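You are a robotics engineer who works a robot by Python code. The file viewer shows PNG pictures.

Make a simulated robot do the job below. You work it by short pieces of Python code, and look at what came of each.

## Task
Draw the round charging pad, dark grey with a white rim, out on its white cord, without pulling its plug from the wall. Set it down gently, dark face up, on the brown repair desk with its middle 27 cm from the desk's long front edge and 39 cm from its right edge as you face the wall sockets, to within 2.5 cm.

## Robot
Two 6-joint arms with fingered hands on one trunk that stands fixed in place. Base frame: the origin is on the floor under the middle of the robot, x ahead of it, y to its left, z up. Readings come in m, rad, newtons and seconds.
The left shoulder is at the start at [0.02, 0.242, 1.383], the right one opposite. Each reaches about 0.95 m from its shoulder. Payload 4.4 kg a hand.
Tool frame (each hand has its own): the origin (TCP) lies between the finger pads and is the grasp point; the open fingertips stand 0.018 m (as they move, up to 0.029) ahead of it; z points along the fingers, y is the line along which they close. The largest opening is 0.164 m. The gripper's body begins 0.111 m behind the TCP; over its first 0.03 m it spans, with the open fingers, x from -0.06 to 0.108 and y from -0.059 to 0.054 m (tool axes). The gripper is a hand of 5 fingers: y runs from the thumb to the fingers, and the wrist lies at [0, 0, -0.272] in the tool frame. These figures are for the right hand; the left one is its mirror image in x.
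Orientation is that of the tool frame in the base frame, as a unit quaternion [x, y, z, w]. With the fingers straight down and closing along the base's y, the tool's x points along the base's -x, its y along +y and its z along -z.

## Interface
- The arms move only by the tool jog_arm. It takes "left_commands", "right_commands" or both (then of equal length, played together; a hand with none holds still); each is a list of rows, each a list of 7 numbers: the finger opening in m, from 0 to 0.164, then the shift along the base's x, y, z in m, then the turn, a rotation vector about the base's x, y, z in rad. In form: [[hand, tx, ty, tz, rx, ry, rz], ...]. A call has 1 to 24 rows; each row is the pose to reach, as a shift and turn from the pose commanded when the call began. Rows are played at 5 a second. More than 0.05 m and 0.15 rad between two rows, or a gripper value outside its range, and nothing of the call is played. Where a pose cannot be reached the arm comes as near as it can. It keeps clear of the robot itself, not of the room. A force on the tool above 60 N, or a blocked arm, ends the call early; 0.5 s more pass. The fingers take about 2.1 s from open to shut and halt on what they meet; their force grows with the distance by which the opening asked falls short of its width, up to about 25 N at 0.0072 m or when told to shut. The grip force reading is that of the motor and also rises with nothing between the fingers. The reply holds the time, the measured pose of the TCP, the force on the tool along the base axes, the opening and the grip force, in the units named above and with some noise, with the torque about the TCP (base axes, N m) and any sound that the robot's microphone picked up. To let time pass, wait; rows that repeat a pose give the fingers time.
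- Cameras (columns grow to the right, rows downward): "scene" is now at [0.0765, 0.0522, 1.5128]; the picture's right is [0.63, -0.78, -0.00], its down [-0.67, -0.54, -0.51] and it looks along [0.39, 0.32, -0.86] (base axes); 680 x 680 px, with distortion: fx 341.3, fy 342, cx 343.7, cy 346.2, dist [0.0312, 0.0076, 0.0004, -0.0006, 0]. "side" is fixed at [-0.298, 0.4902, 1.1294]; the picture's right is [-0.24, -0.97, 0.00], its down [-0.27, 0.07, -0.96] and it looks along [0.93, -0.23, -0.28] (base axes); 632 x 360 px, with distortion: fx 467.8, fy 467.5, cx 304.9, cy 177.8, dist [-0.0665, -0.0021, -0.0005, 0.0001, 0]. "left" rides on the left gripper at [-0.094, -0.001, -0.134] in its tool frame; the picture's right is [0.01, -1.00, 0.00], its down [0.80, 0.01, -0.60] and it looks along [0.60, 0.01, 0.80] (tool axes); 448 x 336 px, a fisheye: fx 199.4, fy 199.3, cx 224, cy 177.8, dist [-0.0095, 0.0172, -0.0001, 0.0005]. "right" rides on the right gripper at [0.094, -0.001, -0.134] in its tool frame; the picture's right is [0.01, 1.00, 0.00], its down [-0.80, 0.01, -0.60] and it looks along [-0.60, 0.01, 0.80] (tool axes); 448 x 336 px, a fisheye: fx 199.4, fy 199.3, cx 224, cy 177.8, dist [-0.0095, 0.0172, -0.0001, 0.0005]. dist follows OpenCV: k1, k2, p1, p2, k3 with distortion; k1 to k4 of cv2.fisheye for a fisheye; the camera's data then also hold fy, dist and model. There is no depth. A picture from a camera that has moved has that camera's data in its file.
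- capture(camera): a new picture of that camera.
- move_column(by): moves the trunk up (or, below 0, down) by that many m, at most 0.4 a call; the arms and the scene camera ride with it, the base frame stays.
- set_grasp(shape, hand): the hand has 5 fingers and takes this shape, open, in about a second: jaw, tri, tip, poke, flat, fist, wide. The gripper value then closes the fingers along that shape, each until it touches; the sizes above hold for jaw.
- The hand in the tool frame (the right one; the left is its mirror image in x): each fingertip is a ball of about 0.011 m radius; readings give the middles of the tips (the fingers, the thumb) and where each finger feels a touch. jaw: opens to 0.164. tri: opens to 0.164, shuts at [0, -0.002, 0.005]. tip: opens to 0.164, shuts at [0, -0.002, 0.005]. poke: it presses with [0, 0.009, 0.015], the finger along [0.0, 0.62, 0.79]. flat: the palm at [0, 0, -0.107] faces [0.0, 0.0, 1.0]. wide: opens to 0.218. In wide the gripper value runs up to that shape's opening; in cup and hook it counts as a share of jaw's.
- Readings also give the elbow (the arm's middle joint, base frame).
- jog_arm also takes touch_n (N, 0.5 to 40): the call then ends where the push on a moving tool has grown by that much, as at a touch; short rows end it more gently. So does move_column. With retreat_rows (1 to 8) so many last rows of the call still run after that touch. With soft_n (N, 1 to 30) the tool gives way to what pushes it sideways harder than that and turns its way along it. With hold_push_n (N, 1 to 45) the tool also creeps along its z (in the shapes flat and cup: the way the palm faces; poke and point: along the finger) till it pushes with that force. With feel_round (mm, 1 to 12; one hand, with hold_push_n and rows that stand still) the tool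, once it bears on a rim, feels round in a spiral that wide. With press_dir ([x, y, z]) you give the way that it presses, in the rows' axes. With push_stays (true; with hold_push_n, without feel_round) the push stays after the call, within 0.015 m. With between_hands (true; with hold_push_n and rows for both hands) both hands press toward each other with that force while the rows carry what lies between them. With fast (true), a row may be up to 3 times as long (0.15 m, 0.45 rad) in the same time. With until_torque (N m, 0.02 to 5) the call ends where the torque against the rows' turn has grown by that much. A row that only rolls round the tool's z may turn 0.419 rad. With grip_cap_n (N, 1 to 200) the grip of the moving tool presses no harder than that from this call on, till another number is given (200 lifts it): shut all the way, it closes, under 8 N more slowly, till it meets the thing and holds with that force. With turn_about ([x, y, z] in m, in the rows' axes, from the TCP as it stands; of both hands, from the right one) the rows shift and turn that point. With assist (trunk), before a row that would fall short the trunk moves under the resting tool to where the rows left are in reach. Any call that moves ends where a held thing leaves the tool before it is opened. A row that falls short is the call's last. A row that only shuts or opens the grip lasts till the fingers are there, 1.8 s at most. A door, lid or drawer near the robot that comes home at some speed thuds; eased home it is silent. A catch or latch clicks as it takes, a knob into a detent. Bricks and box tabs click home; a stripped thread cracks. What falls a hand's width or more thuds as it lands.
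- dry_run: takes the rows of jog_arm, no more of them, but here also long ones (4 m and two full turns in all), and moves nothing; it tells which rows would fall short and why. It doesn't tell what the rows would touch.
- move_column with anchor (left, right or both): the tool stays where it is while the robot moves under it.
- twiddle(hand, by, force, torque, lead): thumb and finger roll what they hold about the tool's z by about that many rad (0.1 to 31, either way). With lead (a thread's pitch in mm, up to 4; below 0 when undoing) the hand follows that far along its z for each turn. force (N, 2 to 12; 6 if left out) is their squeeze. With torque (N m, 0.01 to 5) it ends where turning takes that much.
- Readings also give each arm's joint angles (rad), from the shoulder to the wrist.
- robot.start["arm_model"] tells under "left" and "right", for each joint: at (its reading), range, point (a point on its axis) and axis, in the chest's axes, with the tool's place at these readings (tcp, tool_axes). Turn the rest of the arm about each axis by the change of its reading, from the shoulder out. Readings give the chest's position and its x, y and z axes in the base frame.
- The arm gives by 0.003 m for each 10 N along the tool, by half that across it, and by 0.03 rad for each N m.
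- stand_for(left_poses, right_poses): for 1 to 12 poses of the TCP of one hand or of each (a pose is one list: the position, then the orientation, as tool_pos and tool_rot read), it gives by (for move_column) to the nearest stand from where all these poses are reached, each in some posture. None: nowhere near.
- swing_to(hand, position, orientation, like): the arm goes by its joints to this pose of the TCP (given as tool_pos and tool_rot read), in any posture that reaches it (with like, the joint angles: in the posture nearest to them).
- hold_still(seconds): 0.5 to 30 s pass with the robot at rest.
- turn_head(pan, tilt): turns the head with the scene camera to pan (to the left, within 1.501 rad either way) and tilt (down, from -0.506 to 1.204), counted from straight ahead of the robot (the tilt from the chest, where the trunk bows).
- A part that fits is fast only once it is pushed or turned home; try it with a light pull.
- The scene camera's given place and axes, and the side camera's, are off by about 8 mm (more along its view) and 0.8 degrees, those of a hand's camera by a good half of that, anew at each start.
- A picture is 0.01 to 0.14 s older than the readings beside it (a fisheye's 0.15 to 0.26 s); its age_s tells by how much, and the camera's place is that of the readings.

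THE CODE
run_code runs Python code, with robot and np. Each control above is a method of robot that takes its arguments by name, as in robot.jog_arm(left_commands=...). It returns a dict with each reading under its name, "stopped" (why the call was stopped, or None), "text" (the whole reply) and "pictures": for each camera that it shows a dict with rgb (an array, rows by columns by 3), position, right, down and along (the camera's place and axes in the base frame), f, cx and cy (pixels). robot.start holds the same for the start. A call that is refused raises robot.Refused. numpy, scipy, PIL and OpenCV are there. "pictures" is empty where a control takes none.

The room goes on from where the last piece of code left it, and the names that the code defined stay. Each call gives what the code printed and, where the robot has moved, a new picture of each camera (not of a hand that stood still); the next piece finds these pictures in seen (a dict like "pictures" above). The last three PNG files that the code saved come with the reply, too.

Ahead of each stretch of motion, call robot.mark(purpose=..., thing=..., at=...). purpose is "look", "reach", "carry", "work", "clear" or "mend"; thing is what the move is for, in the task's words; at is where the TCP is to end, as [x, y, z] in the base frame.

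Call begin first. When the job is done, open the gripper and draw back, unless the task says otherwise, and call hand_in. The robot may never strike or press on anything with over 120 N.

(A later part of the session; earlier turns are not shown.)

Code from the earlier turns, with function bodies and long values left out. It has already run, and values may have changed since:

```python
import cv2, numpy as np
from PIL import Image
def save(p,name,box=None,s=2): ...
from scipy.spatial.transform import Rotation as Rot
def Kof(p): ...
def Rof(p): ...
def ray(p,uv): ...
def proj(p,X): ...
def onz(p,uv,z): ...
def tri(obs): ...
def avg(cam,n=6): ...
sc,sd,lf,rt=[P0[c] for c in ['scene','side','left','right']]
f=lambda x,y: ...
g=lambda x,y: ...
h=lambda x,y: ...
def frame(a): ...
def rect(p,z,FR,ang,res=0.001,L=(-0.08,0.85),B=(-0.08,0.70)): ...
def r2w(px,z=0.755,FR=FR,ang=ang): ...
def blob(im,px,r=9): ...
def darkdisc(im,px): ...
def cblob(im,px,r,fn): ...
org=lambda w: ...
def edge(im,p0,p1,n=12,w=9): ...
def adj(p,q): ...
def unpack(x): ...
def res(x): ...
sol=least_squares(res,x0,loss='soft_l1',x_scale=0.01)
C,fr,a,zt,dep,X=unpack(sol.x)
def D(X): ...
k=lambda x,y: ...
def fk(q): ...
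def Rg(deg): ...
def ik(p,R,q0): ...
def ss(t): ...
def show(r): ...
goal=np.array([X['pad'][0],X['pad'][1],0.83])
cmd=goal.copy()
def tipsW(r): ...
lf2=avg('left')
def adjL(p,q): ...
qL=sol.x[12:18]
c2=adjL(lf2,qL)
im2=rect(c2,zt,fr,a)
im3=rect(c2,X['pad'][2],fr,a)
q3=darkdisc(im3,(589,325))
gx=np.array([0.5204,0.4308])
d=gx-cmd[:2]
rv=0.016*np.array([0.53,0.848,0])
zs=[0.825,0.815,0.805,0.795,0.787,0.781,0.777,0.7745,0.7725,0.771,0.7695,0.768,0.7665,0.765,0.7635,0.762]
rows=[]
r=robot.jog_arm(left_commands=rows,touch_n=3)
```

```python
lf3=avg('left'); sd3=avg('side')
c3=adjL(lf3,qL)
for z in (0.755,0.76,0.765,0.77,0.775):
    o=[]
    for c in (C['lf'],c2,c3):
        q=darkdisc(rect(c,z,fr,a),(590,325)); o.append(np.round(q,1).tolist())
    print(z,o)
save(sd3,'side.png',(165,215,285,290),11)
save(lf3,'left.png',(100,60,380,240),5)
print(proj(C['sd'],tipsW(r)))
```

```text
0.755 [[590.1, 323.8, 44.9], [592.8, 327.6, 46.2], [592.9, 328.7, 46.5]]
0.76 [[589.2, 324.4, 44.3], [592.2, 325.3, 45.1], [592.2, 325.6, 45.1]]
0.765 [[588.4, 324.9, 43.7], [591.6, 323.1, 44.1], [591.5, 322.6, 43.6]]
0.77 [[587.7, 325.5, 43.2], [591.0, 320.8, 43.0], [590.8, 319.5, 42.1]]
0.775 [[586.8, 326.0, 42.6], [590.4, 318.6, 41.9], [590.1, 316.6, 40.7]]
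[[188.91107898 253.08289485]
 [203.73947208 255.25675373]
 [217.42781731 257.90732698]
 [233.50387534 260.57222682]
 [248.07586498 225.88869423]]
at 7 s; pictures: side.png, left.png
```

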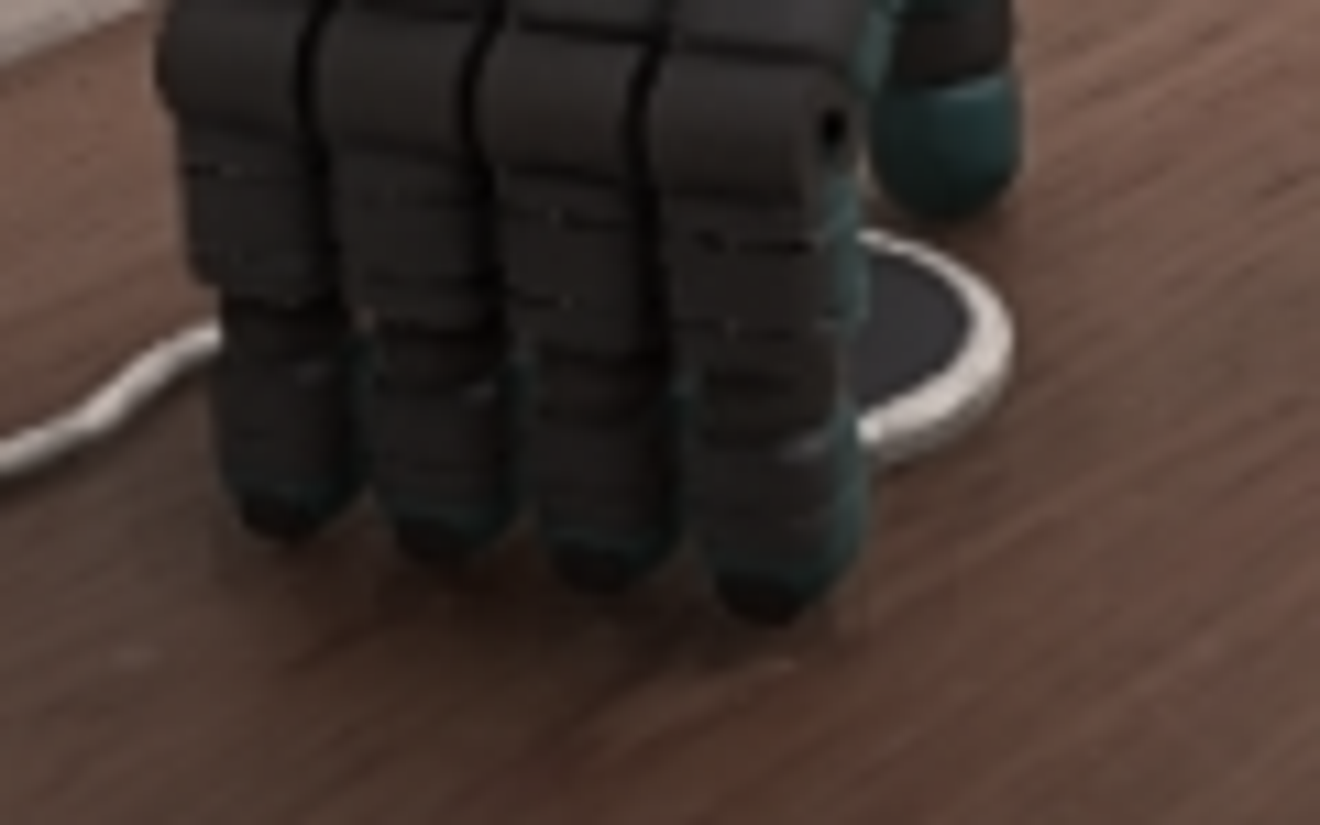

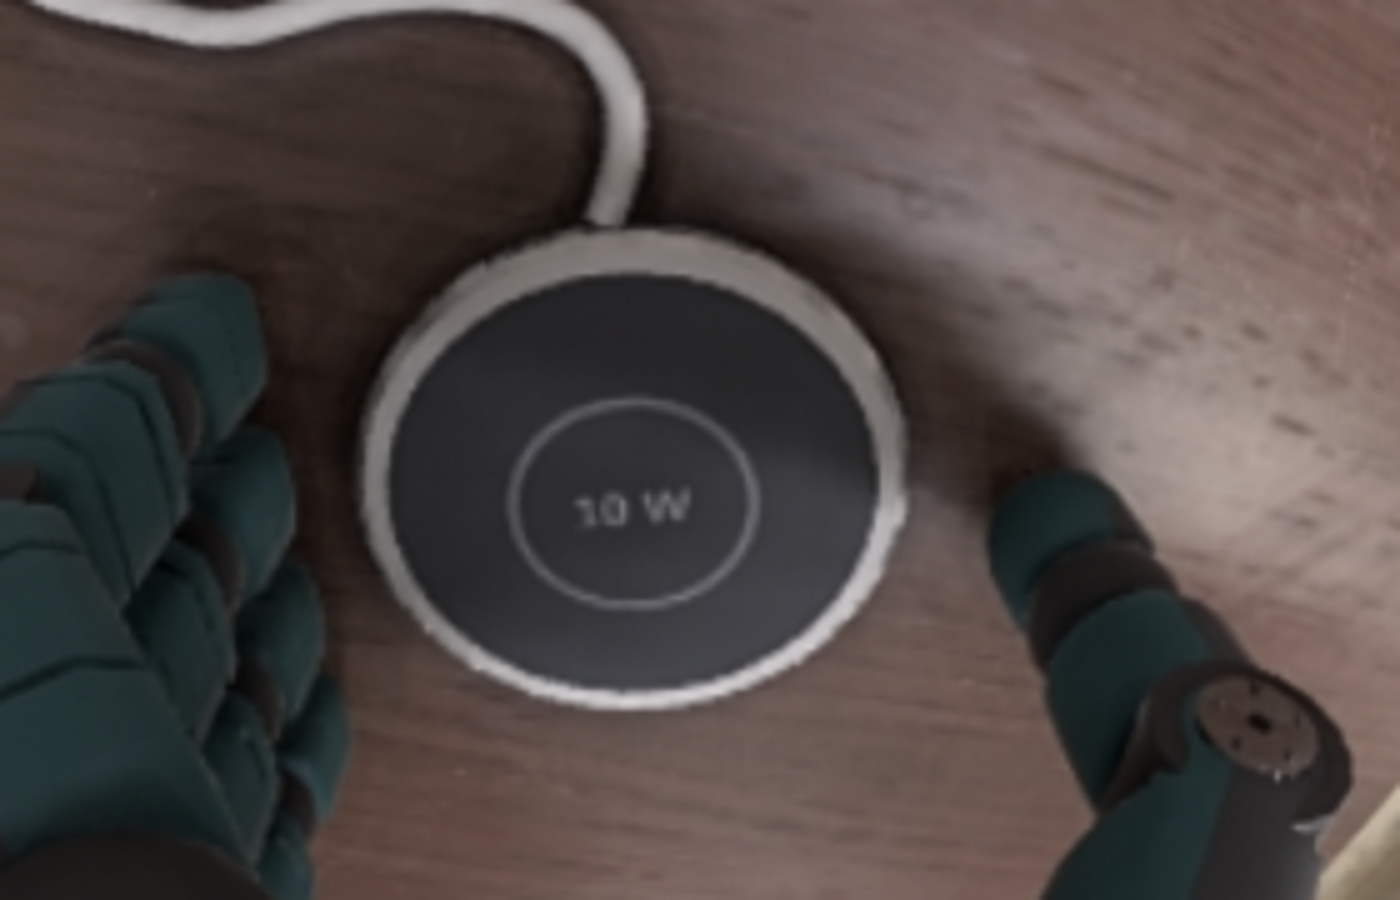

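```python
def overlay(p,tips,box,s,name):
    im=np.array(Image.fromarray(p['rgb']).crop(box).resize(((box[2]-box[0])*s,(box[3]-box[1])*s),Image.BICUBIC))
    im=(255*(im/255.)**0.6).astype(np.uint8)
    for t in tips:
        d=t-p['position']; d/=np.linalg.norm(d); e1=np.cross(d,[1,0.3,0]); e1/=np.linalg.norm(e1); e2=np.cross(d,e1)
        th=np.linspace(0,2*np.pi,40); uv=proj(p,t+0.011*(np.outer(np.cos(th),e1)+np.outer(np.sin(th),e2)))
        cv2.polylines(im,[np.round((uv+.5-box[:2])*s-.5).astype(np.int32)],True,(255,0,0),1)
    Image.fromarray(im).save(name)
overlay(c3,tipsW(r),(100,90,350,240),6,'left.png')
q=dict(C['sd']); q['rgb']=sd3['rgb']; overlay(q,tipsW(r),(165,215,285,290),11,'side.png')
sc3=avg('scene'); overlay(adj(sc3,sol.x[:6]),tipsW(r),(290,260,390,335),12,'scene.png')
```

```text
at 7 s; pictures: left.png, side.png, scene.png
```

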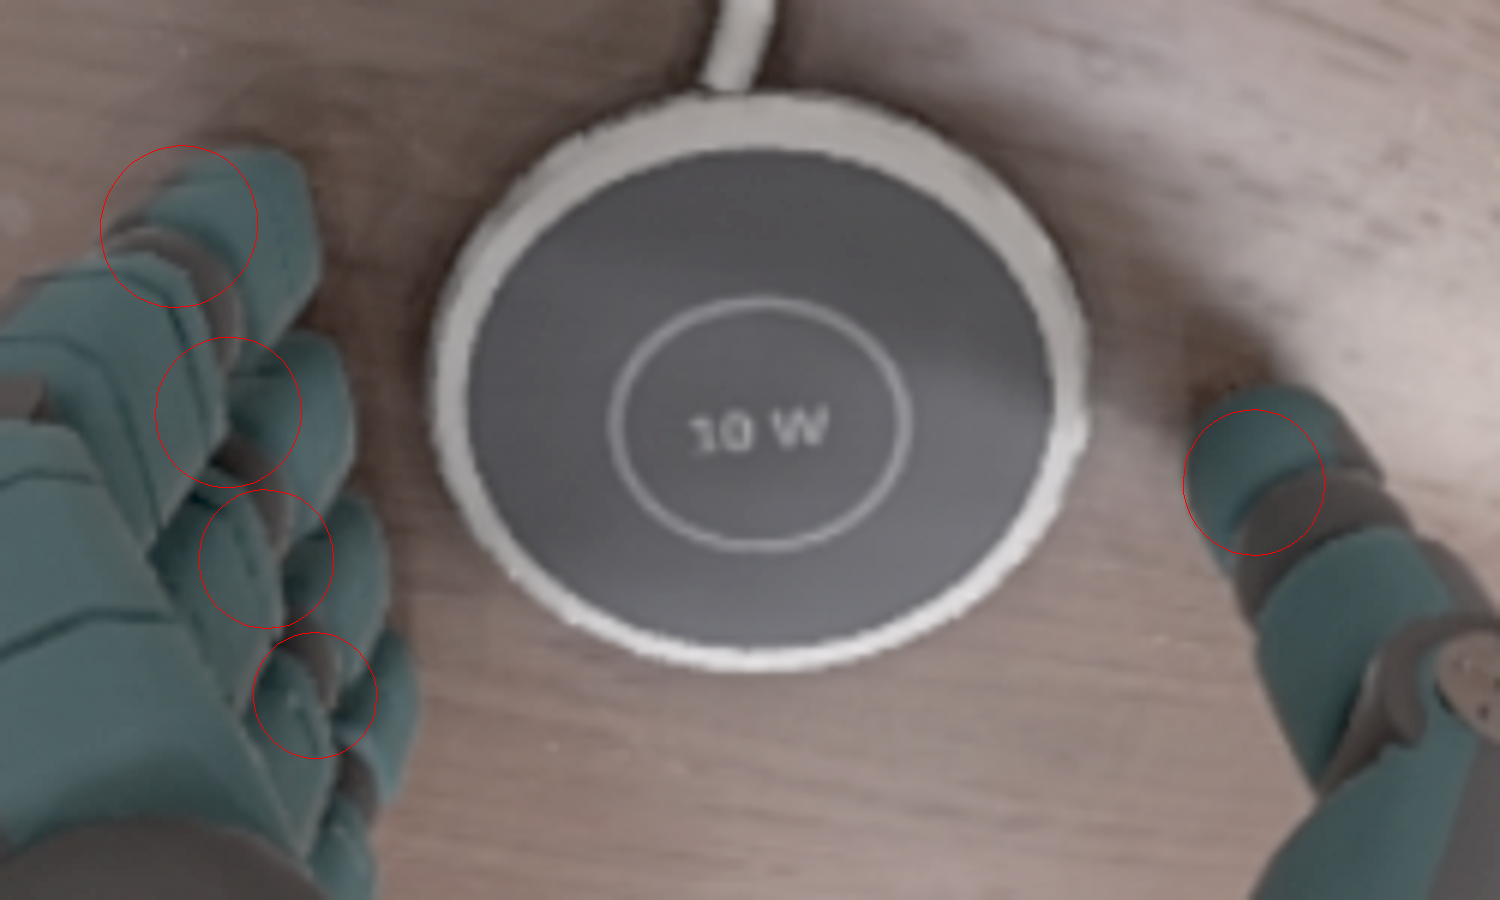

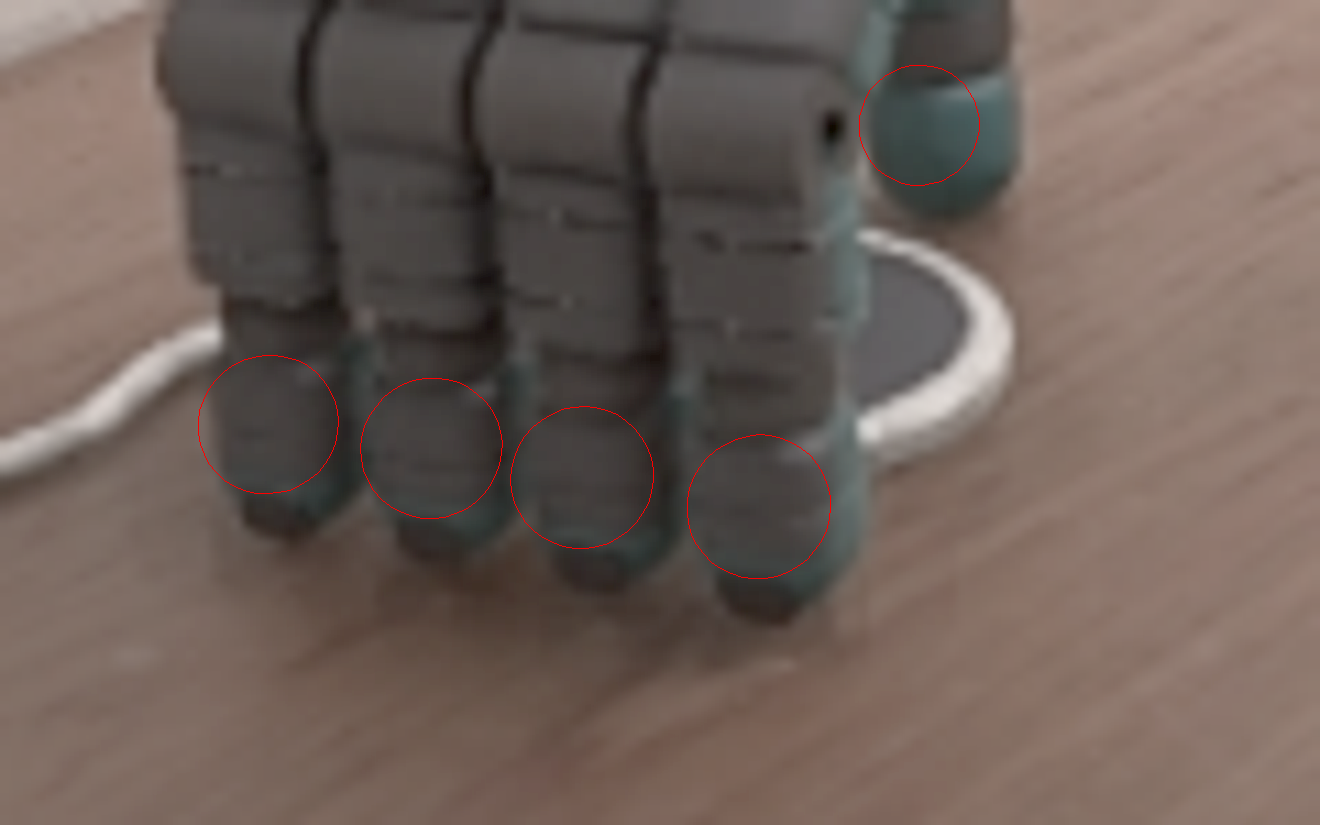

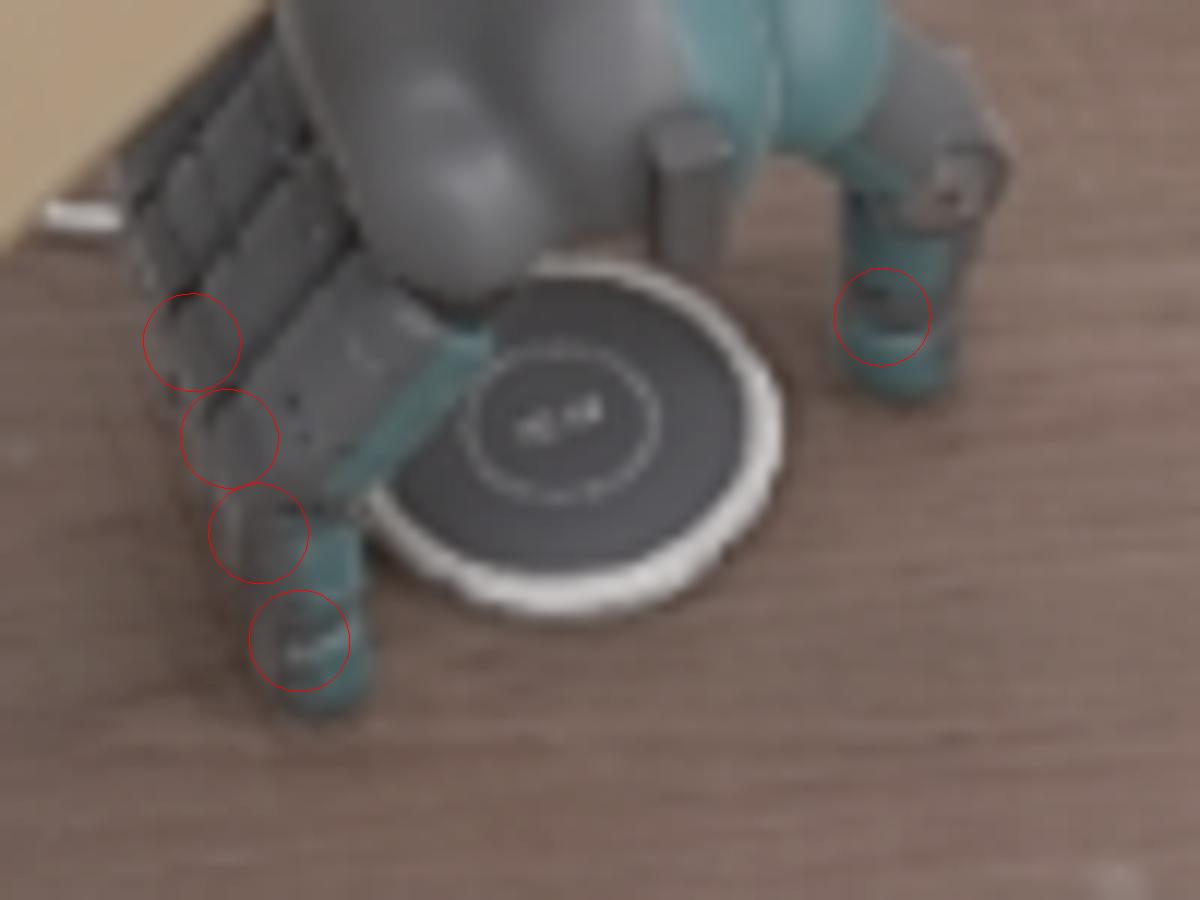

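```python
robot.mark(purpose="reach",thing="round charging pad",at=list(map(float,r['left_tool_pos'])))
r=robot.jog_arm(left_commands=[[w,0,0,0,0,0,0] for w in (0.114,0.104,0.095,0.085,0.085)],grip_cap_n=15); show(r); print(tipsW(r).round(4)); print([x for x in r['text'].split('\n') if 'touch' in x or 'feel' in x])
save(r['pictures']['left'],'left.png',(100,60,380,240),5)
```

```text
stopped None
time_s 9.6
left_tool_pos [0.5188, 0.4286, 0.7799]
left_tool_rot [-0.485, 0.874, 0.004, -0.003]
left_ft_force [0.1, -0.4, 2.8]
left_wrist_torque [-0.03, -0.08, 0.0]
left_width 0.0891
left_gripper_force 5.1
left_fingertips [[-0.0431, 0.0558, 0.0065], [-0.0137, 0.056, 0.0069], [0.0131, 0.0554, 0.0074], [0.043, 0.0556, 0.0071], [0.0004, -0.0588, 0.0021]]
left_elbow [0.1915, 0.3851, 1.102]
chest position [0.0106, 0.0043, 1.3806]
["left joints allow a turn about the tool's z of: [2.269, -3.665]"] {'left_touch': [None, [-0.0134, 0.0496, 0.0118], None, None, [-0.0007, -0.0541, 0.0138]]}
[[0.4942 0.4947 0.7739]
 [0.4785 0.4699 0.7735]
 [0.4648 0.4468 0.7731]
 [0.4488 0.4216 0.7734]
 [0.5685 0.3972 0.7772]]
['left_touch: [-, [-0.0134, 0.0496, 0.0118], -, -, [-0.0007, -0.0541, 0.0138]]']
Traceback (most recent call last):
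  File "code13", line 4, in <module>
    save(r['pictures']['left'],'left.png',(100,60,380,240),5)
         ~~~~~~~~~~~~~^^^^^^^^
KeyError: 'left'
at 10 s; pictures: scene, left, side
```

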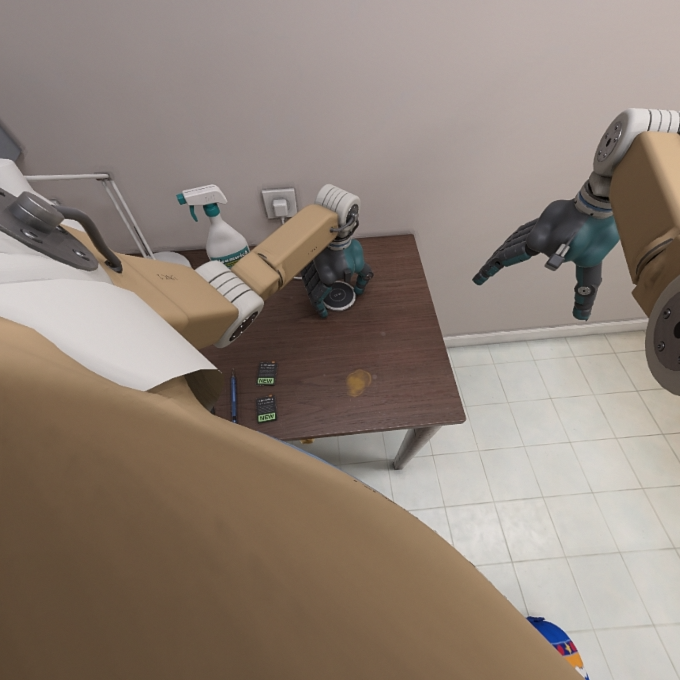

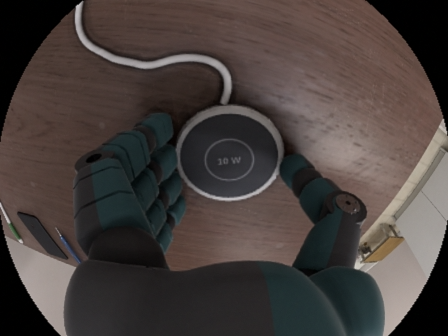

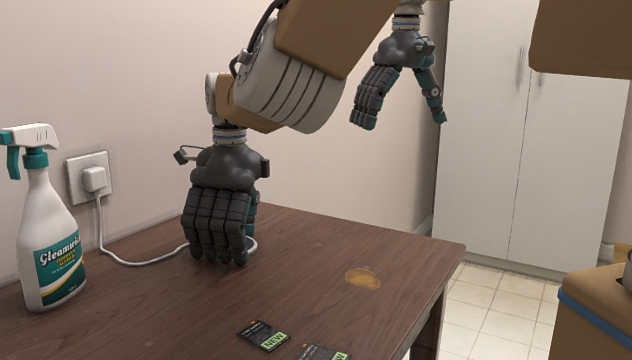

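```python
lf4=avg('left'); sd4=avg('side'); sc4=avg('scene')
rr=robot.capture(camera='left'); print(rr['text'])
c4=adjL(lf4,qL)
overlay(c4,tipsW(r),(100,90,350,240),6,'left.png')
q=dict(C['sd']); q['rgb']=sd4['rgb']; overlay(q,tipsW(r),(165,215,285,290),11,'side.png')
overlay(adj(sc4,sol.x[:6]),tipsW(r),(290,260,390,335),12,'scene.png')
for z in (0.76,0.765,0.77): print(z,darkdisc(rect(c4,z,fr,a),(590,325)))
```

```text
taken
0.76 [595.17006561 324.731501    45.19049682]
0.765 [594.39015668 321.76938003  43.76391236]
0.77 [593.6433214  318.77603632  42.30551467]
at 10 s; pictures: left.png, side.png, scene.png
```

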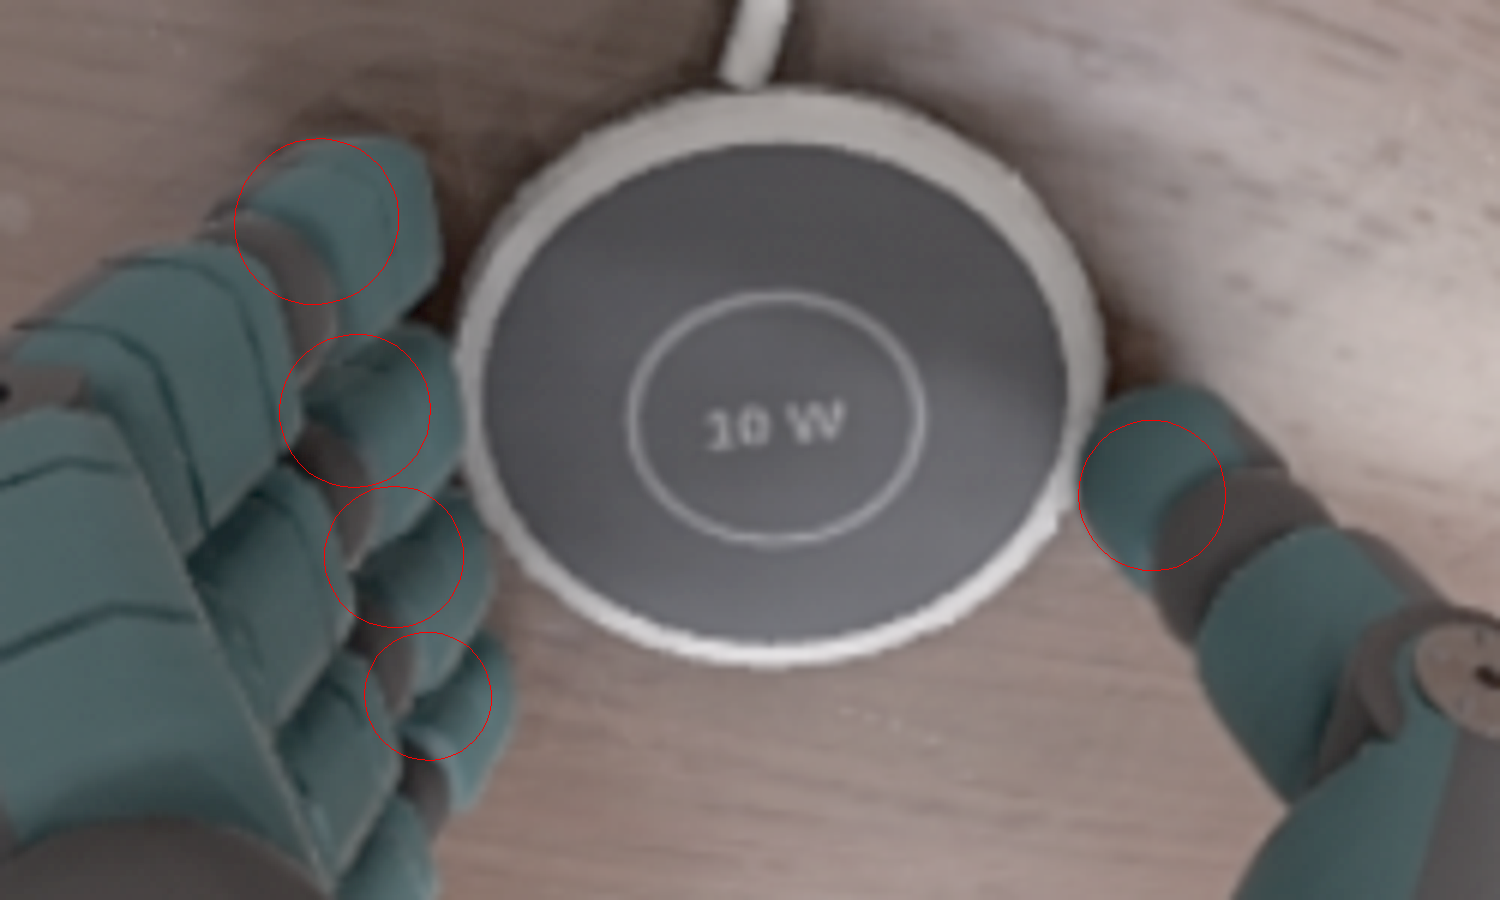

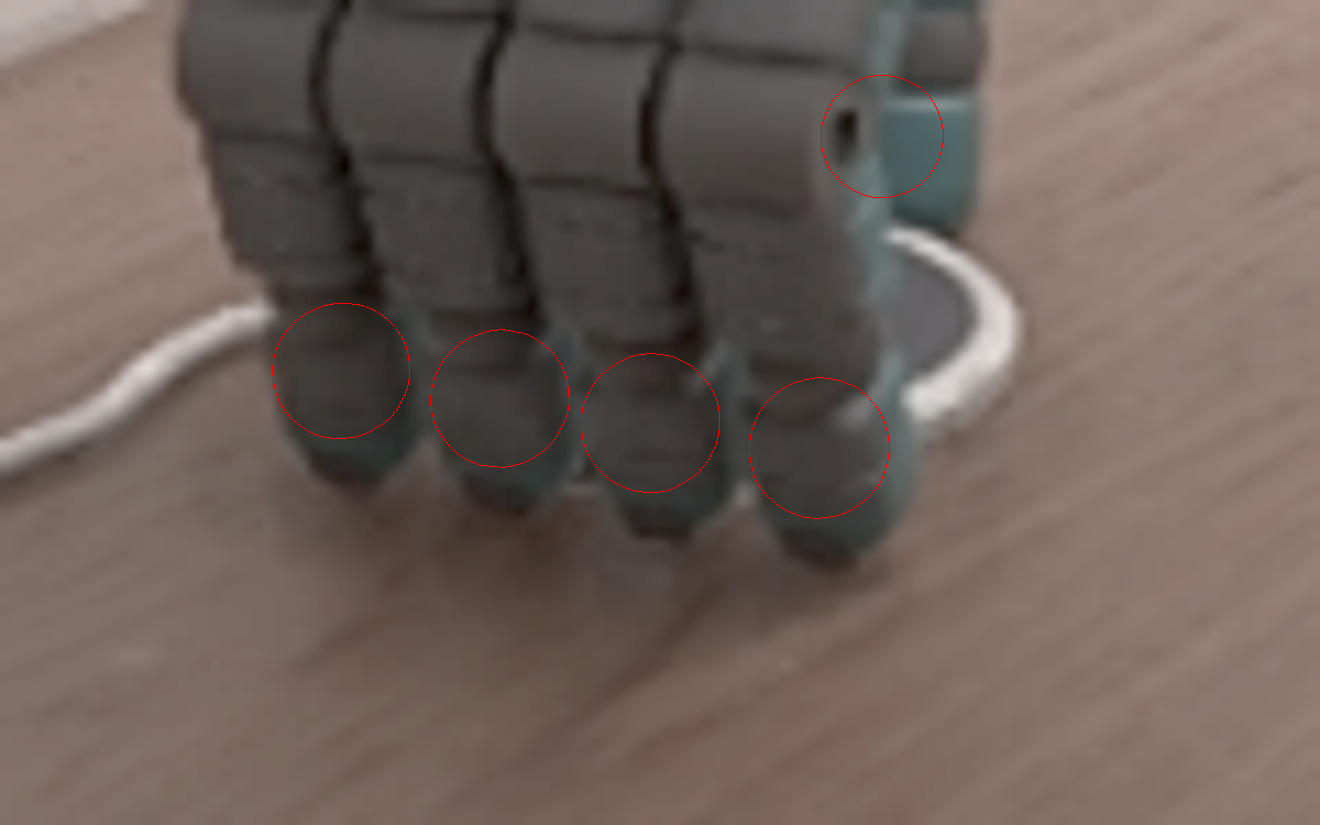

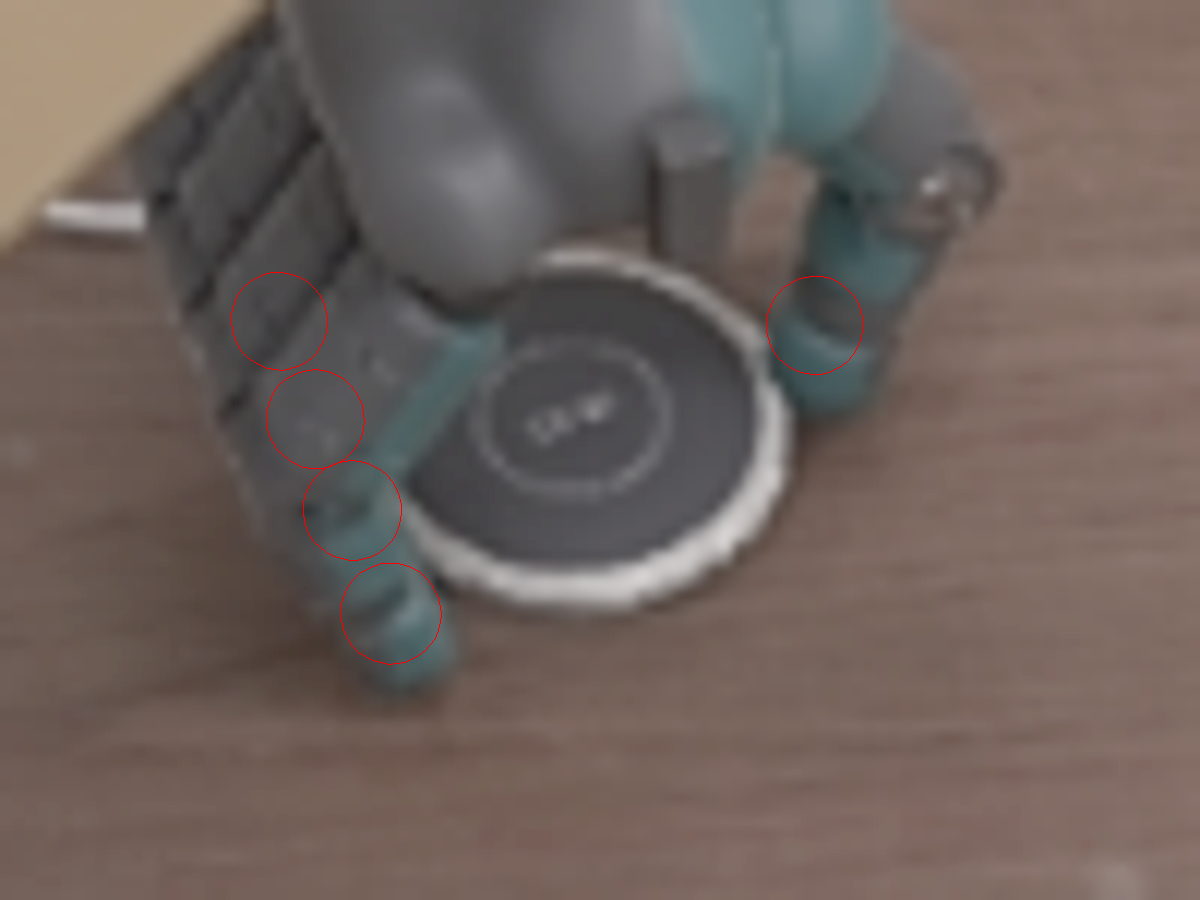

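```python
ex=np.array([0.53,0.848,0]); rv=0.018*ex; sh=0.004*ex
robot.mark(purpose="mend",thing="round charging pad",at=[0.5215,0.4325,0.776])
rows=[[0.100,0,0,0,0,0,0],[0.108,*(sh*.5)[:2],-0.001,*(rv*.5)],[0.108,*sh[:2],-0.0025,*rv],[0.108,*sh[:2],-0.0025,*rv]]
r=robot.jog_arm(left_commands=rows); show(r); print(tipsW(r).round(4))
```

```text
stopped None
time_s 11.7
left_tool_pos [0.5206, 0.4334, 0.7794]
left_tool_rot [-0.484, 0.875, 0.005, -0.006]
left_ft_force [-1.7, -0.6, 5.3]
left_wrist_torque [-0.24, -0.37, -0.09]
left_width 0.1108
left_gripper_force 0.1
left_fingertips [[-0.0425, 0.0651, 0.0074], [-0.0144, 0.0651, 0.0062], [0.0137, 0.0654, 0.0068], [0.0429, 0.0648, 0.0072], [-0.0004, -0.0716, 0.0025]]
left_elbow [0.1983, 0.3843, 1.1044]
chest position [0.01, 0.0039, 1.3808]
["left joints allow a turn about the tool's z of: [2.269, -3.665]"] {'left_touch': [None, None, None, None, [-0.0045, -0.0807, 0.0176]]}
[[0.4879 0.504  0.7727]
 [0.473  0.4802 0.7741]
 [0.4578 0.4566 0.7736]
 [0.4428 0.4315 0.7734]
 [0.5814 0.3957 0.7759]]
at 12 s; pictures: scene, left, side
```

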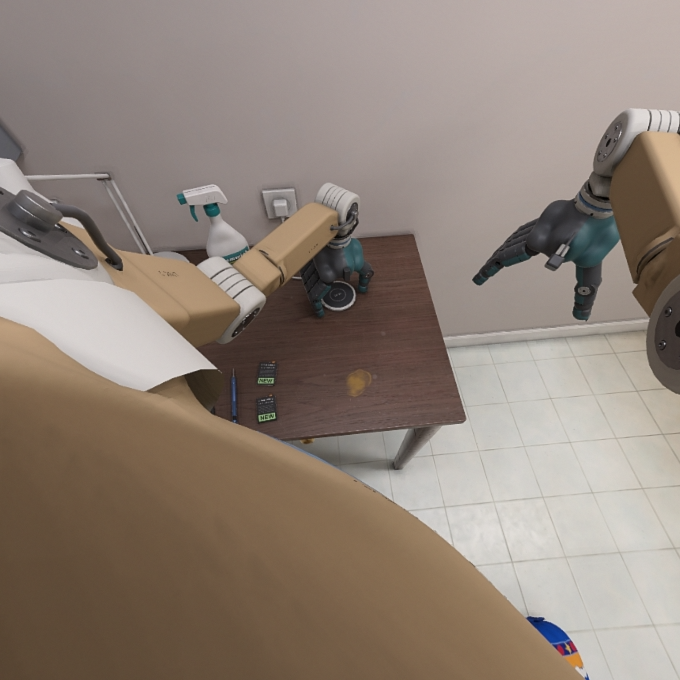

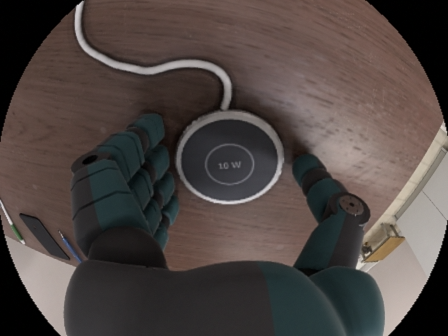

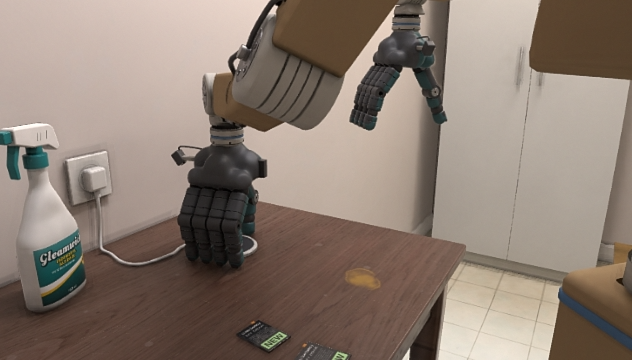

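```python
robot.mark(purpose="reach",thing="round charging pad",at=list(map(float,r['left_tool_pos'])))
r=robot.jog_arm(left_commands=[[w,0,0,0,0,0,0] for w in (0.098,0.088,0.078,0.078)],grip_cap_n=14); show(r); print(tipsW(r).round(4))
lf5=avg('left',3); overlay(adjL(lf5,qL),tipsW(r),(100,90,350,240),6,'left.png')
```

```text
stopped None
time_s 13.4
left_tool_pos [0.5215, 0.4325, 0.7802]
left_tool_rot [-0.484, 0.875, 0.006, -0.004]
left_ft_force [0.5, -0.7, 6.3]
left_wrist_torque [-0.2, -0.32, -0.02]
left_width 0.0893
left_gripper_force 5.1
left_fingertips [[-0.0431, 0.054, 0.0071], [-0.0144, 0.0535, 0.0067], [0.0141, 0.0543, 0.007], [0.0434, 0.054, 0.0064], [-0.0001, -0.0617, 0.0032]]
left_elbow [0.1993, 0.386, 1.1064]
chest position [0.0104, 0.0038, 1.3808]
["left joints allow a turn about the tool's z of: [2.269, -3.665]"] {'left_touch': [None, [-0.0136, 0.0468, 0.0116], [0.0126, 0.046, 0.0119], None, [-0.002, -0.0606, 0.0155]]}
[[0.4986 0.4978 0.7738]
 [0.4838 0.4732 0.7743]
 [0.4679 0.4495 0.774 ]
 [0.4526 0.4245 0.7746]
 [0.5738 0.3998 0.7761]]
at 13 s; pictures: scene, left, side, left.png
```

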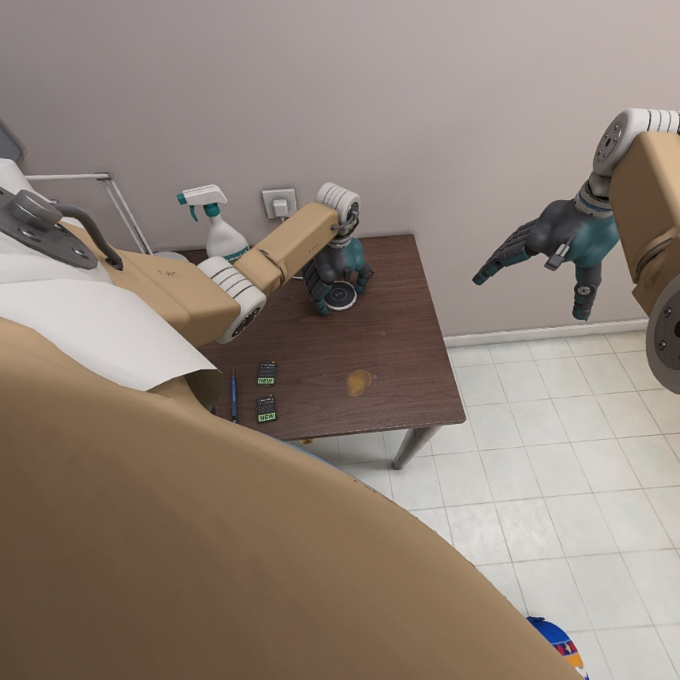

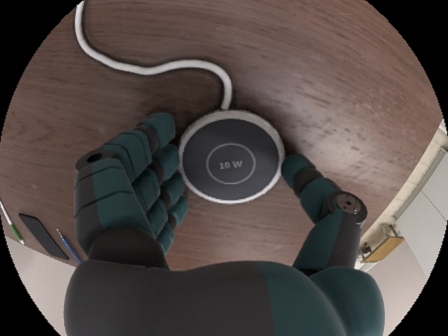

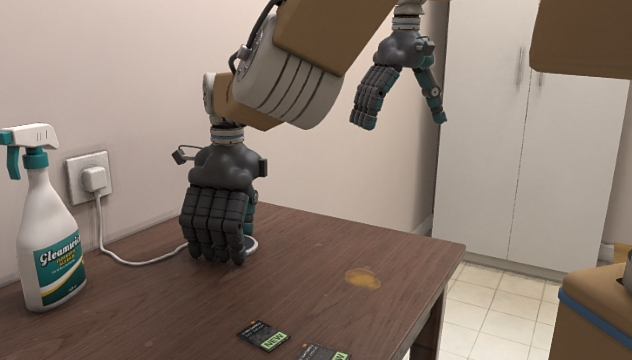

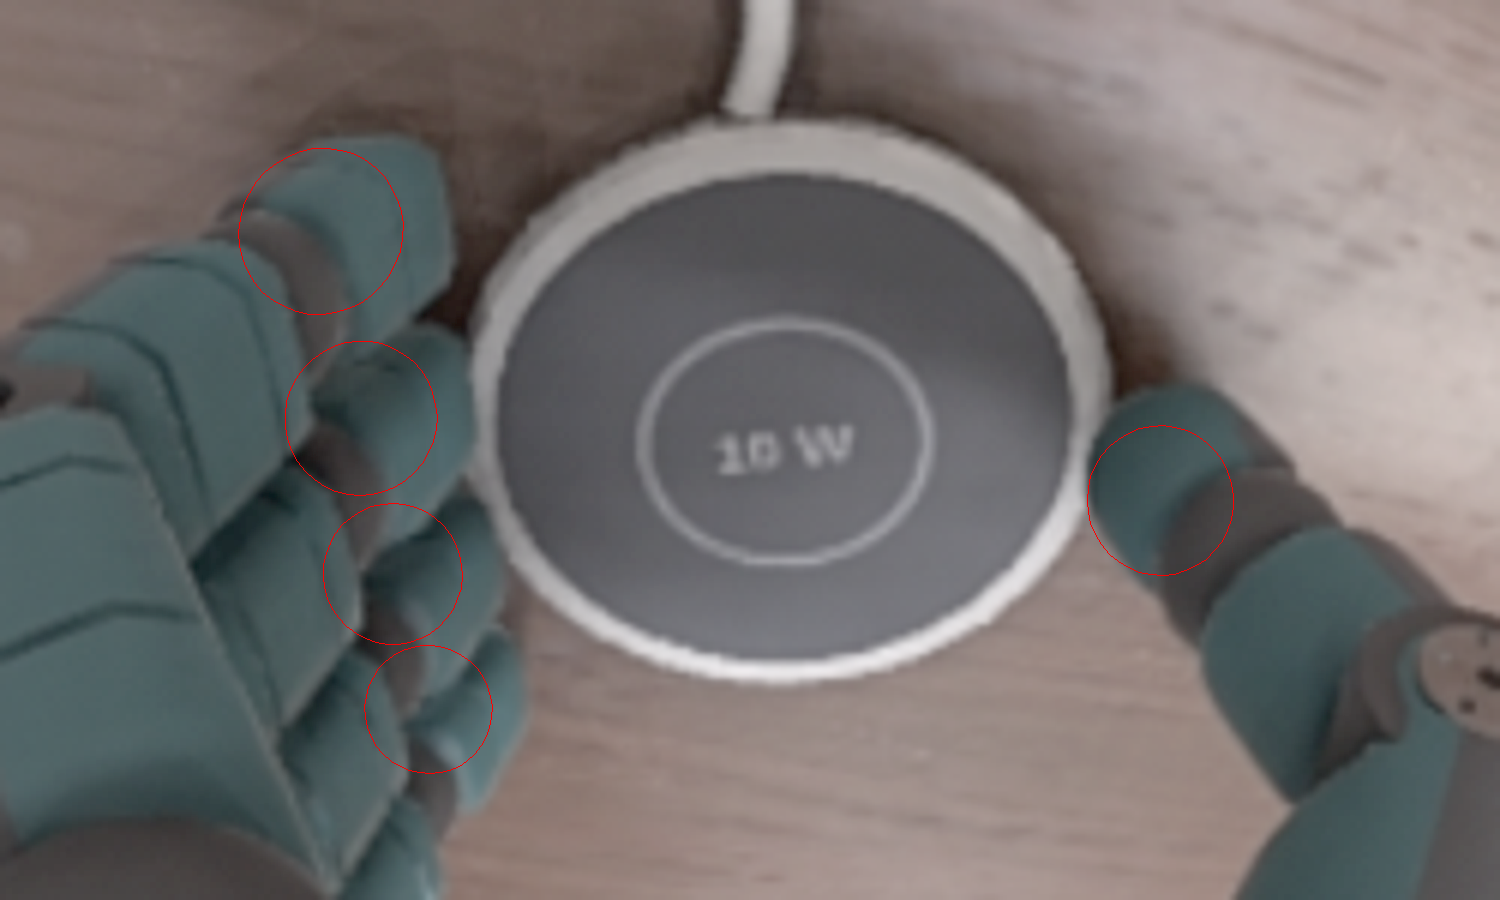

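```python
robot.mark(purpose="carry",thing="round charging pad",at=[0.5215,0.4325,0.795])
r=robot.jog_arm(left_commands=[[0.078,0,0,z,0,0,0] for z in (0.0015,0.0035,0.006,0.010,0.014,0.018)]); show(r); print(tipsW(r).round(4))
lf6=avg('left',3); overlay(adjL(lf6,qL),tipsW(r),(100,90,350,240),6,'left.png')
sd6=avg('side',3); save(sd6,'side.png',(60,150,300,300),6)
```

```text
stopped stopped in row 6 (left hand): the held thing left the tool; the commanded pose is now the measured one
time_s 15.1
left_tool_pos [0.5198, 0.4332, 0.7888]
left_tool_rot [-0.486, 0.874, 0.012, -0.009]
left_ft_force [0.4, -0.5, 0.1]
left_wrist_torque [0.0, -0.02, 0.0]
left_width 0.0703
left_gripper_force 10.2
left_fingertips [[-0.042, 0.049, 0.0071], [-0.0147, 0.0479, 0.0074], [0.014, 0.0474, 0.0071], [0.0431, 0.0482, 0.0077], [-0.0004, -0.0494, 0.0033]]
left_elbow [0.1949, 0.3844, 1.108]
chest position [0.0115, 0.0032, 1.3816]
["left joints allow a turn about the tool's z of: [2.269, -3.665]", 'stopped in row 6 (left hand): the held thing left the tool; the commanded pose is now the measured one'] {'left_touch': [None, None, None, None, [-0.0002, -0.0483, 0.0176]]}
[[0.5002 0.4948 0.783 ]
 [0.4867 0.471  0.7828]
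 [0.472  0.4464 0.7832]
 [0.4559 0.4221 0.7827]
 [0.5619 0.4075 0.784 ]]
at 15 s; pictures: scene, left, side, left.png, side.png
```

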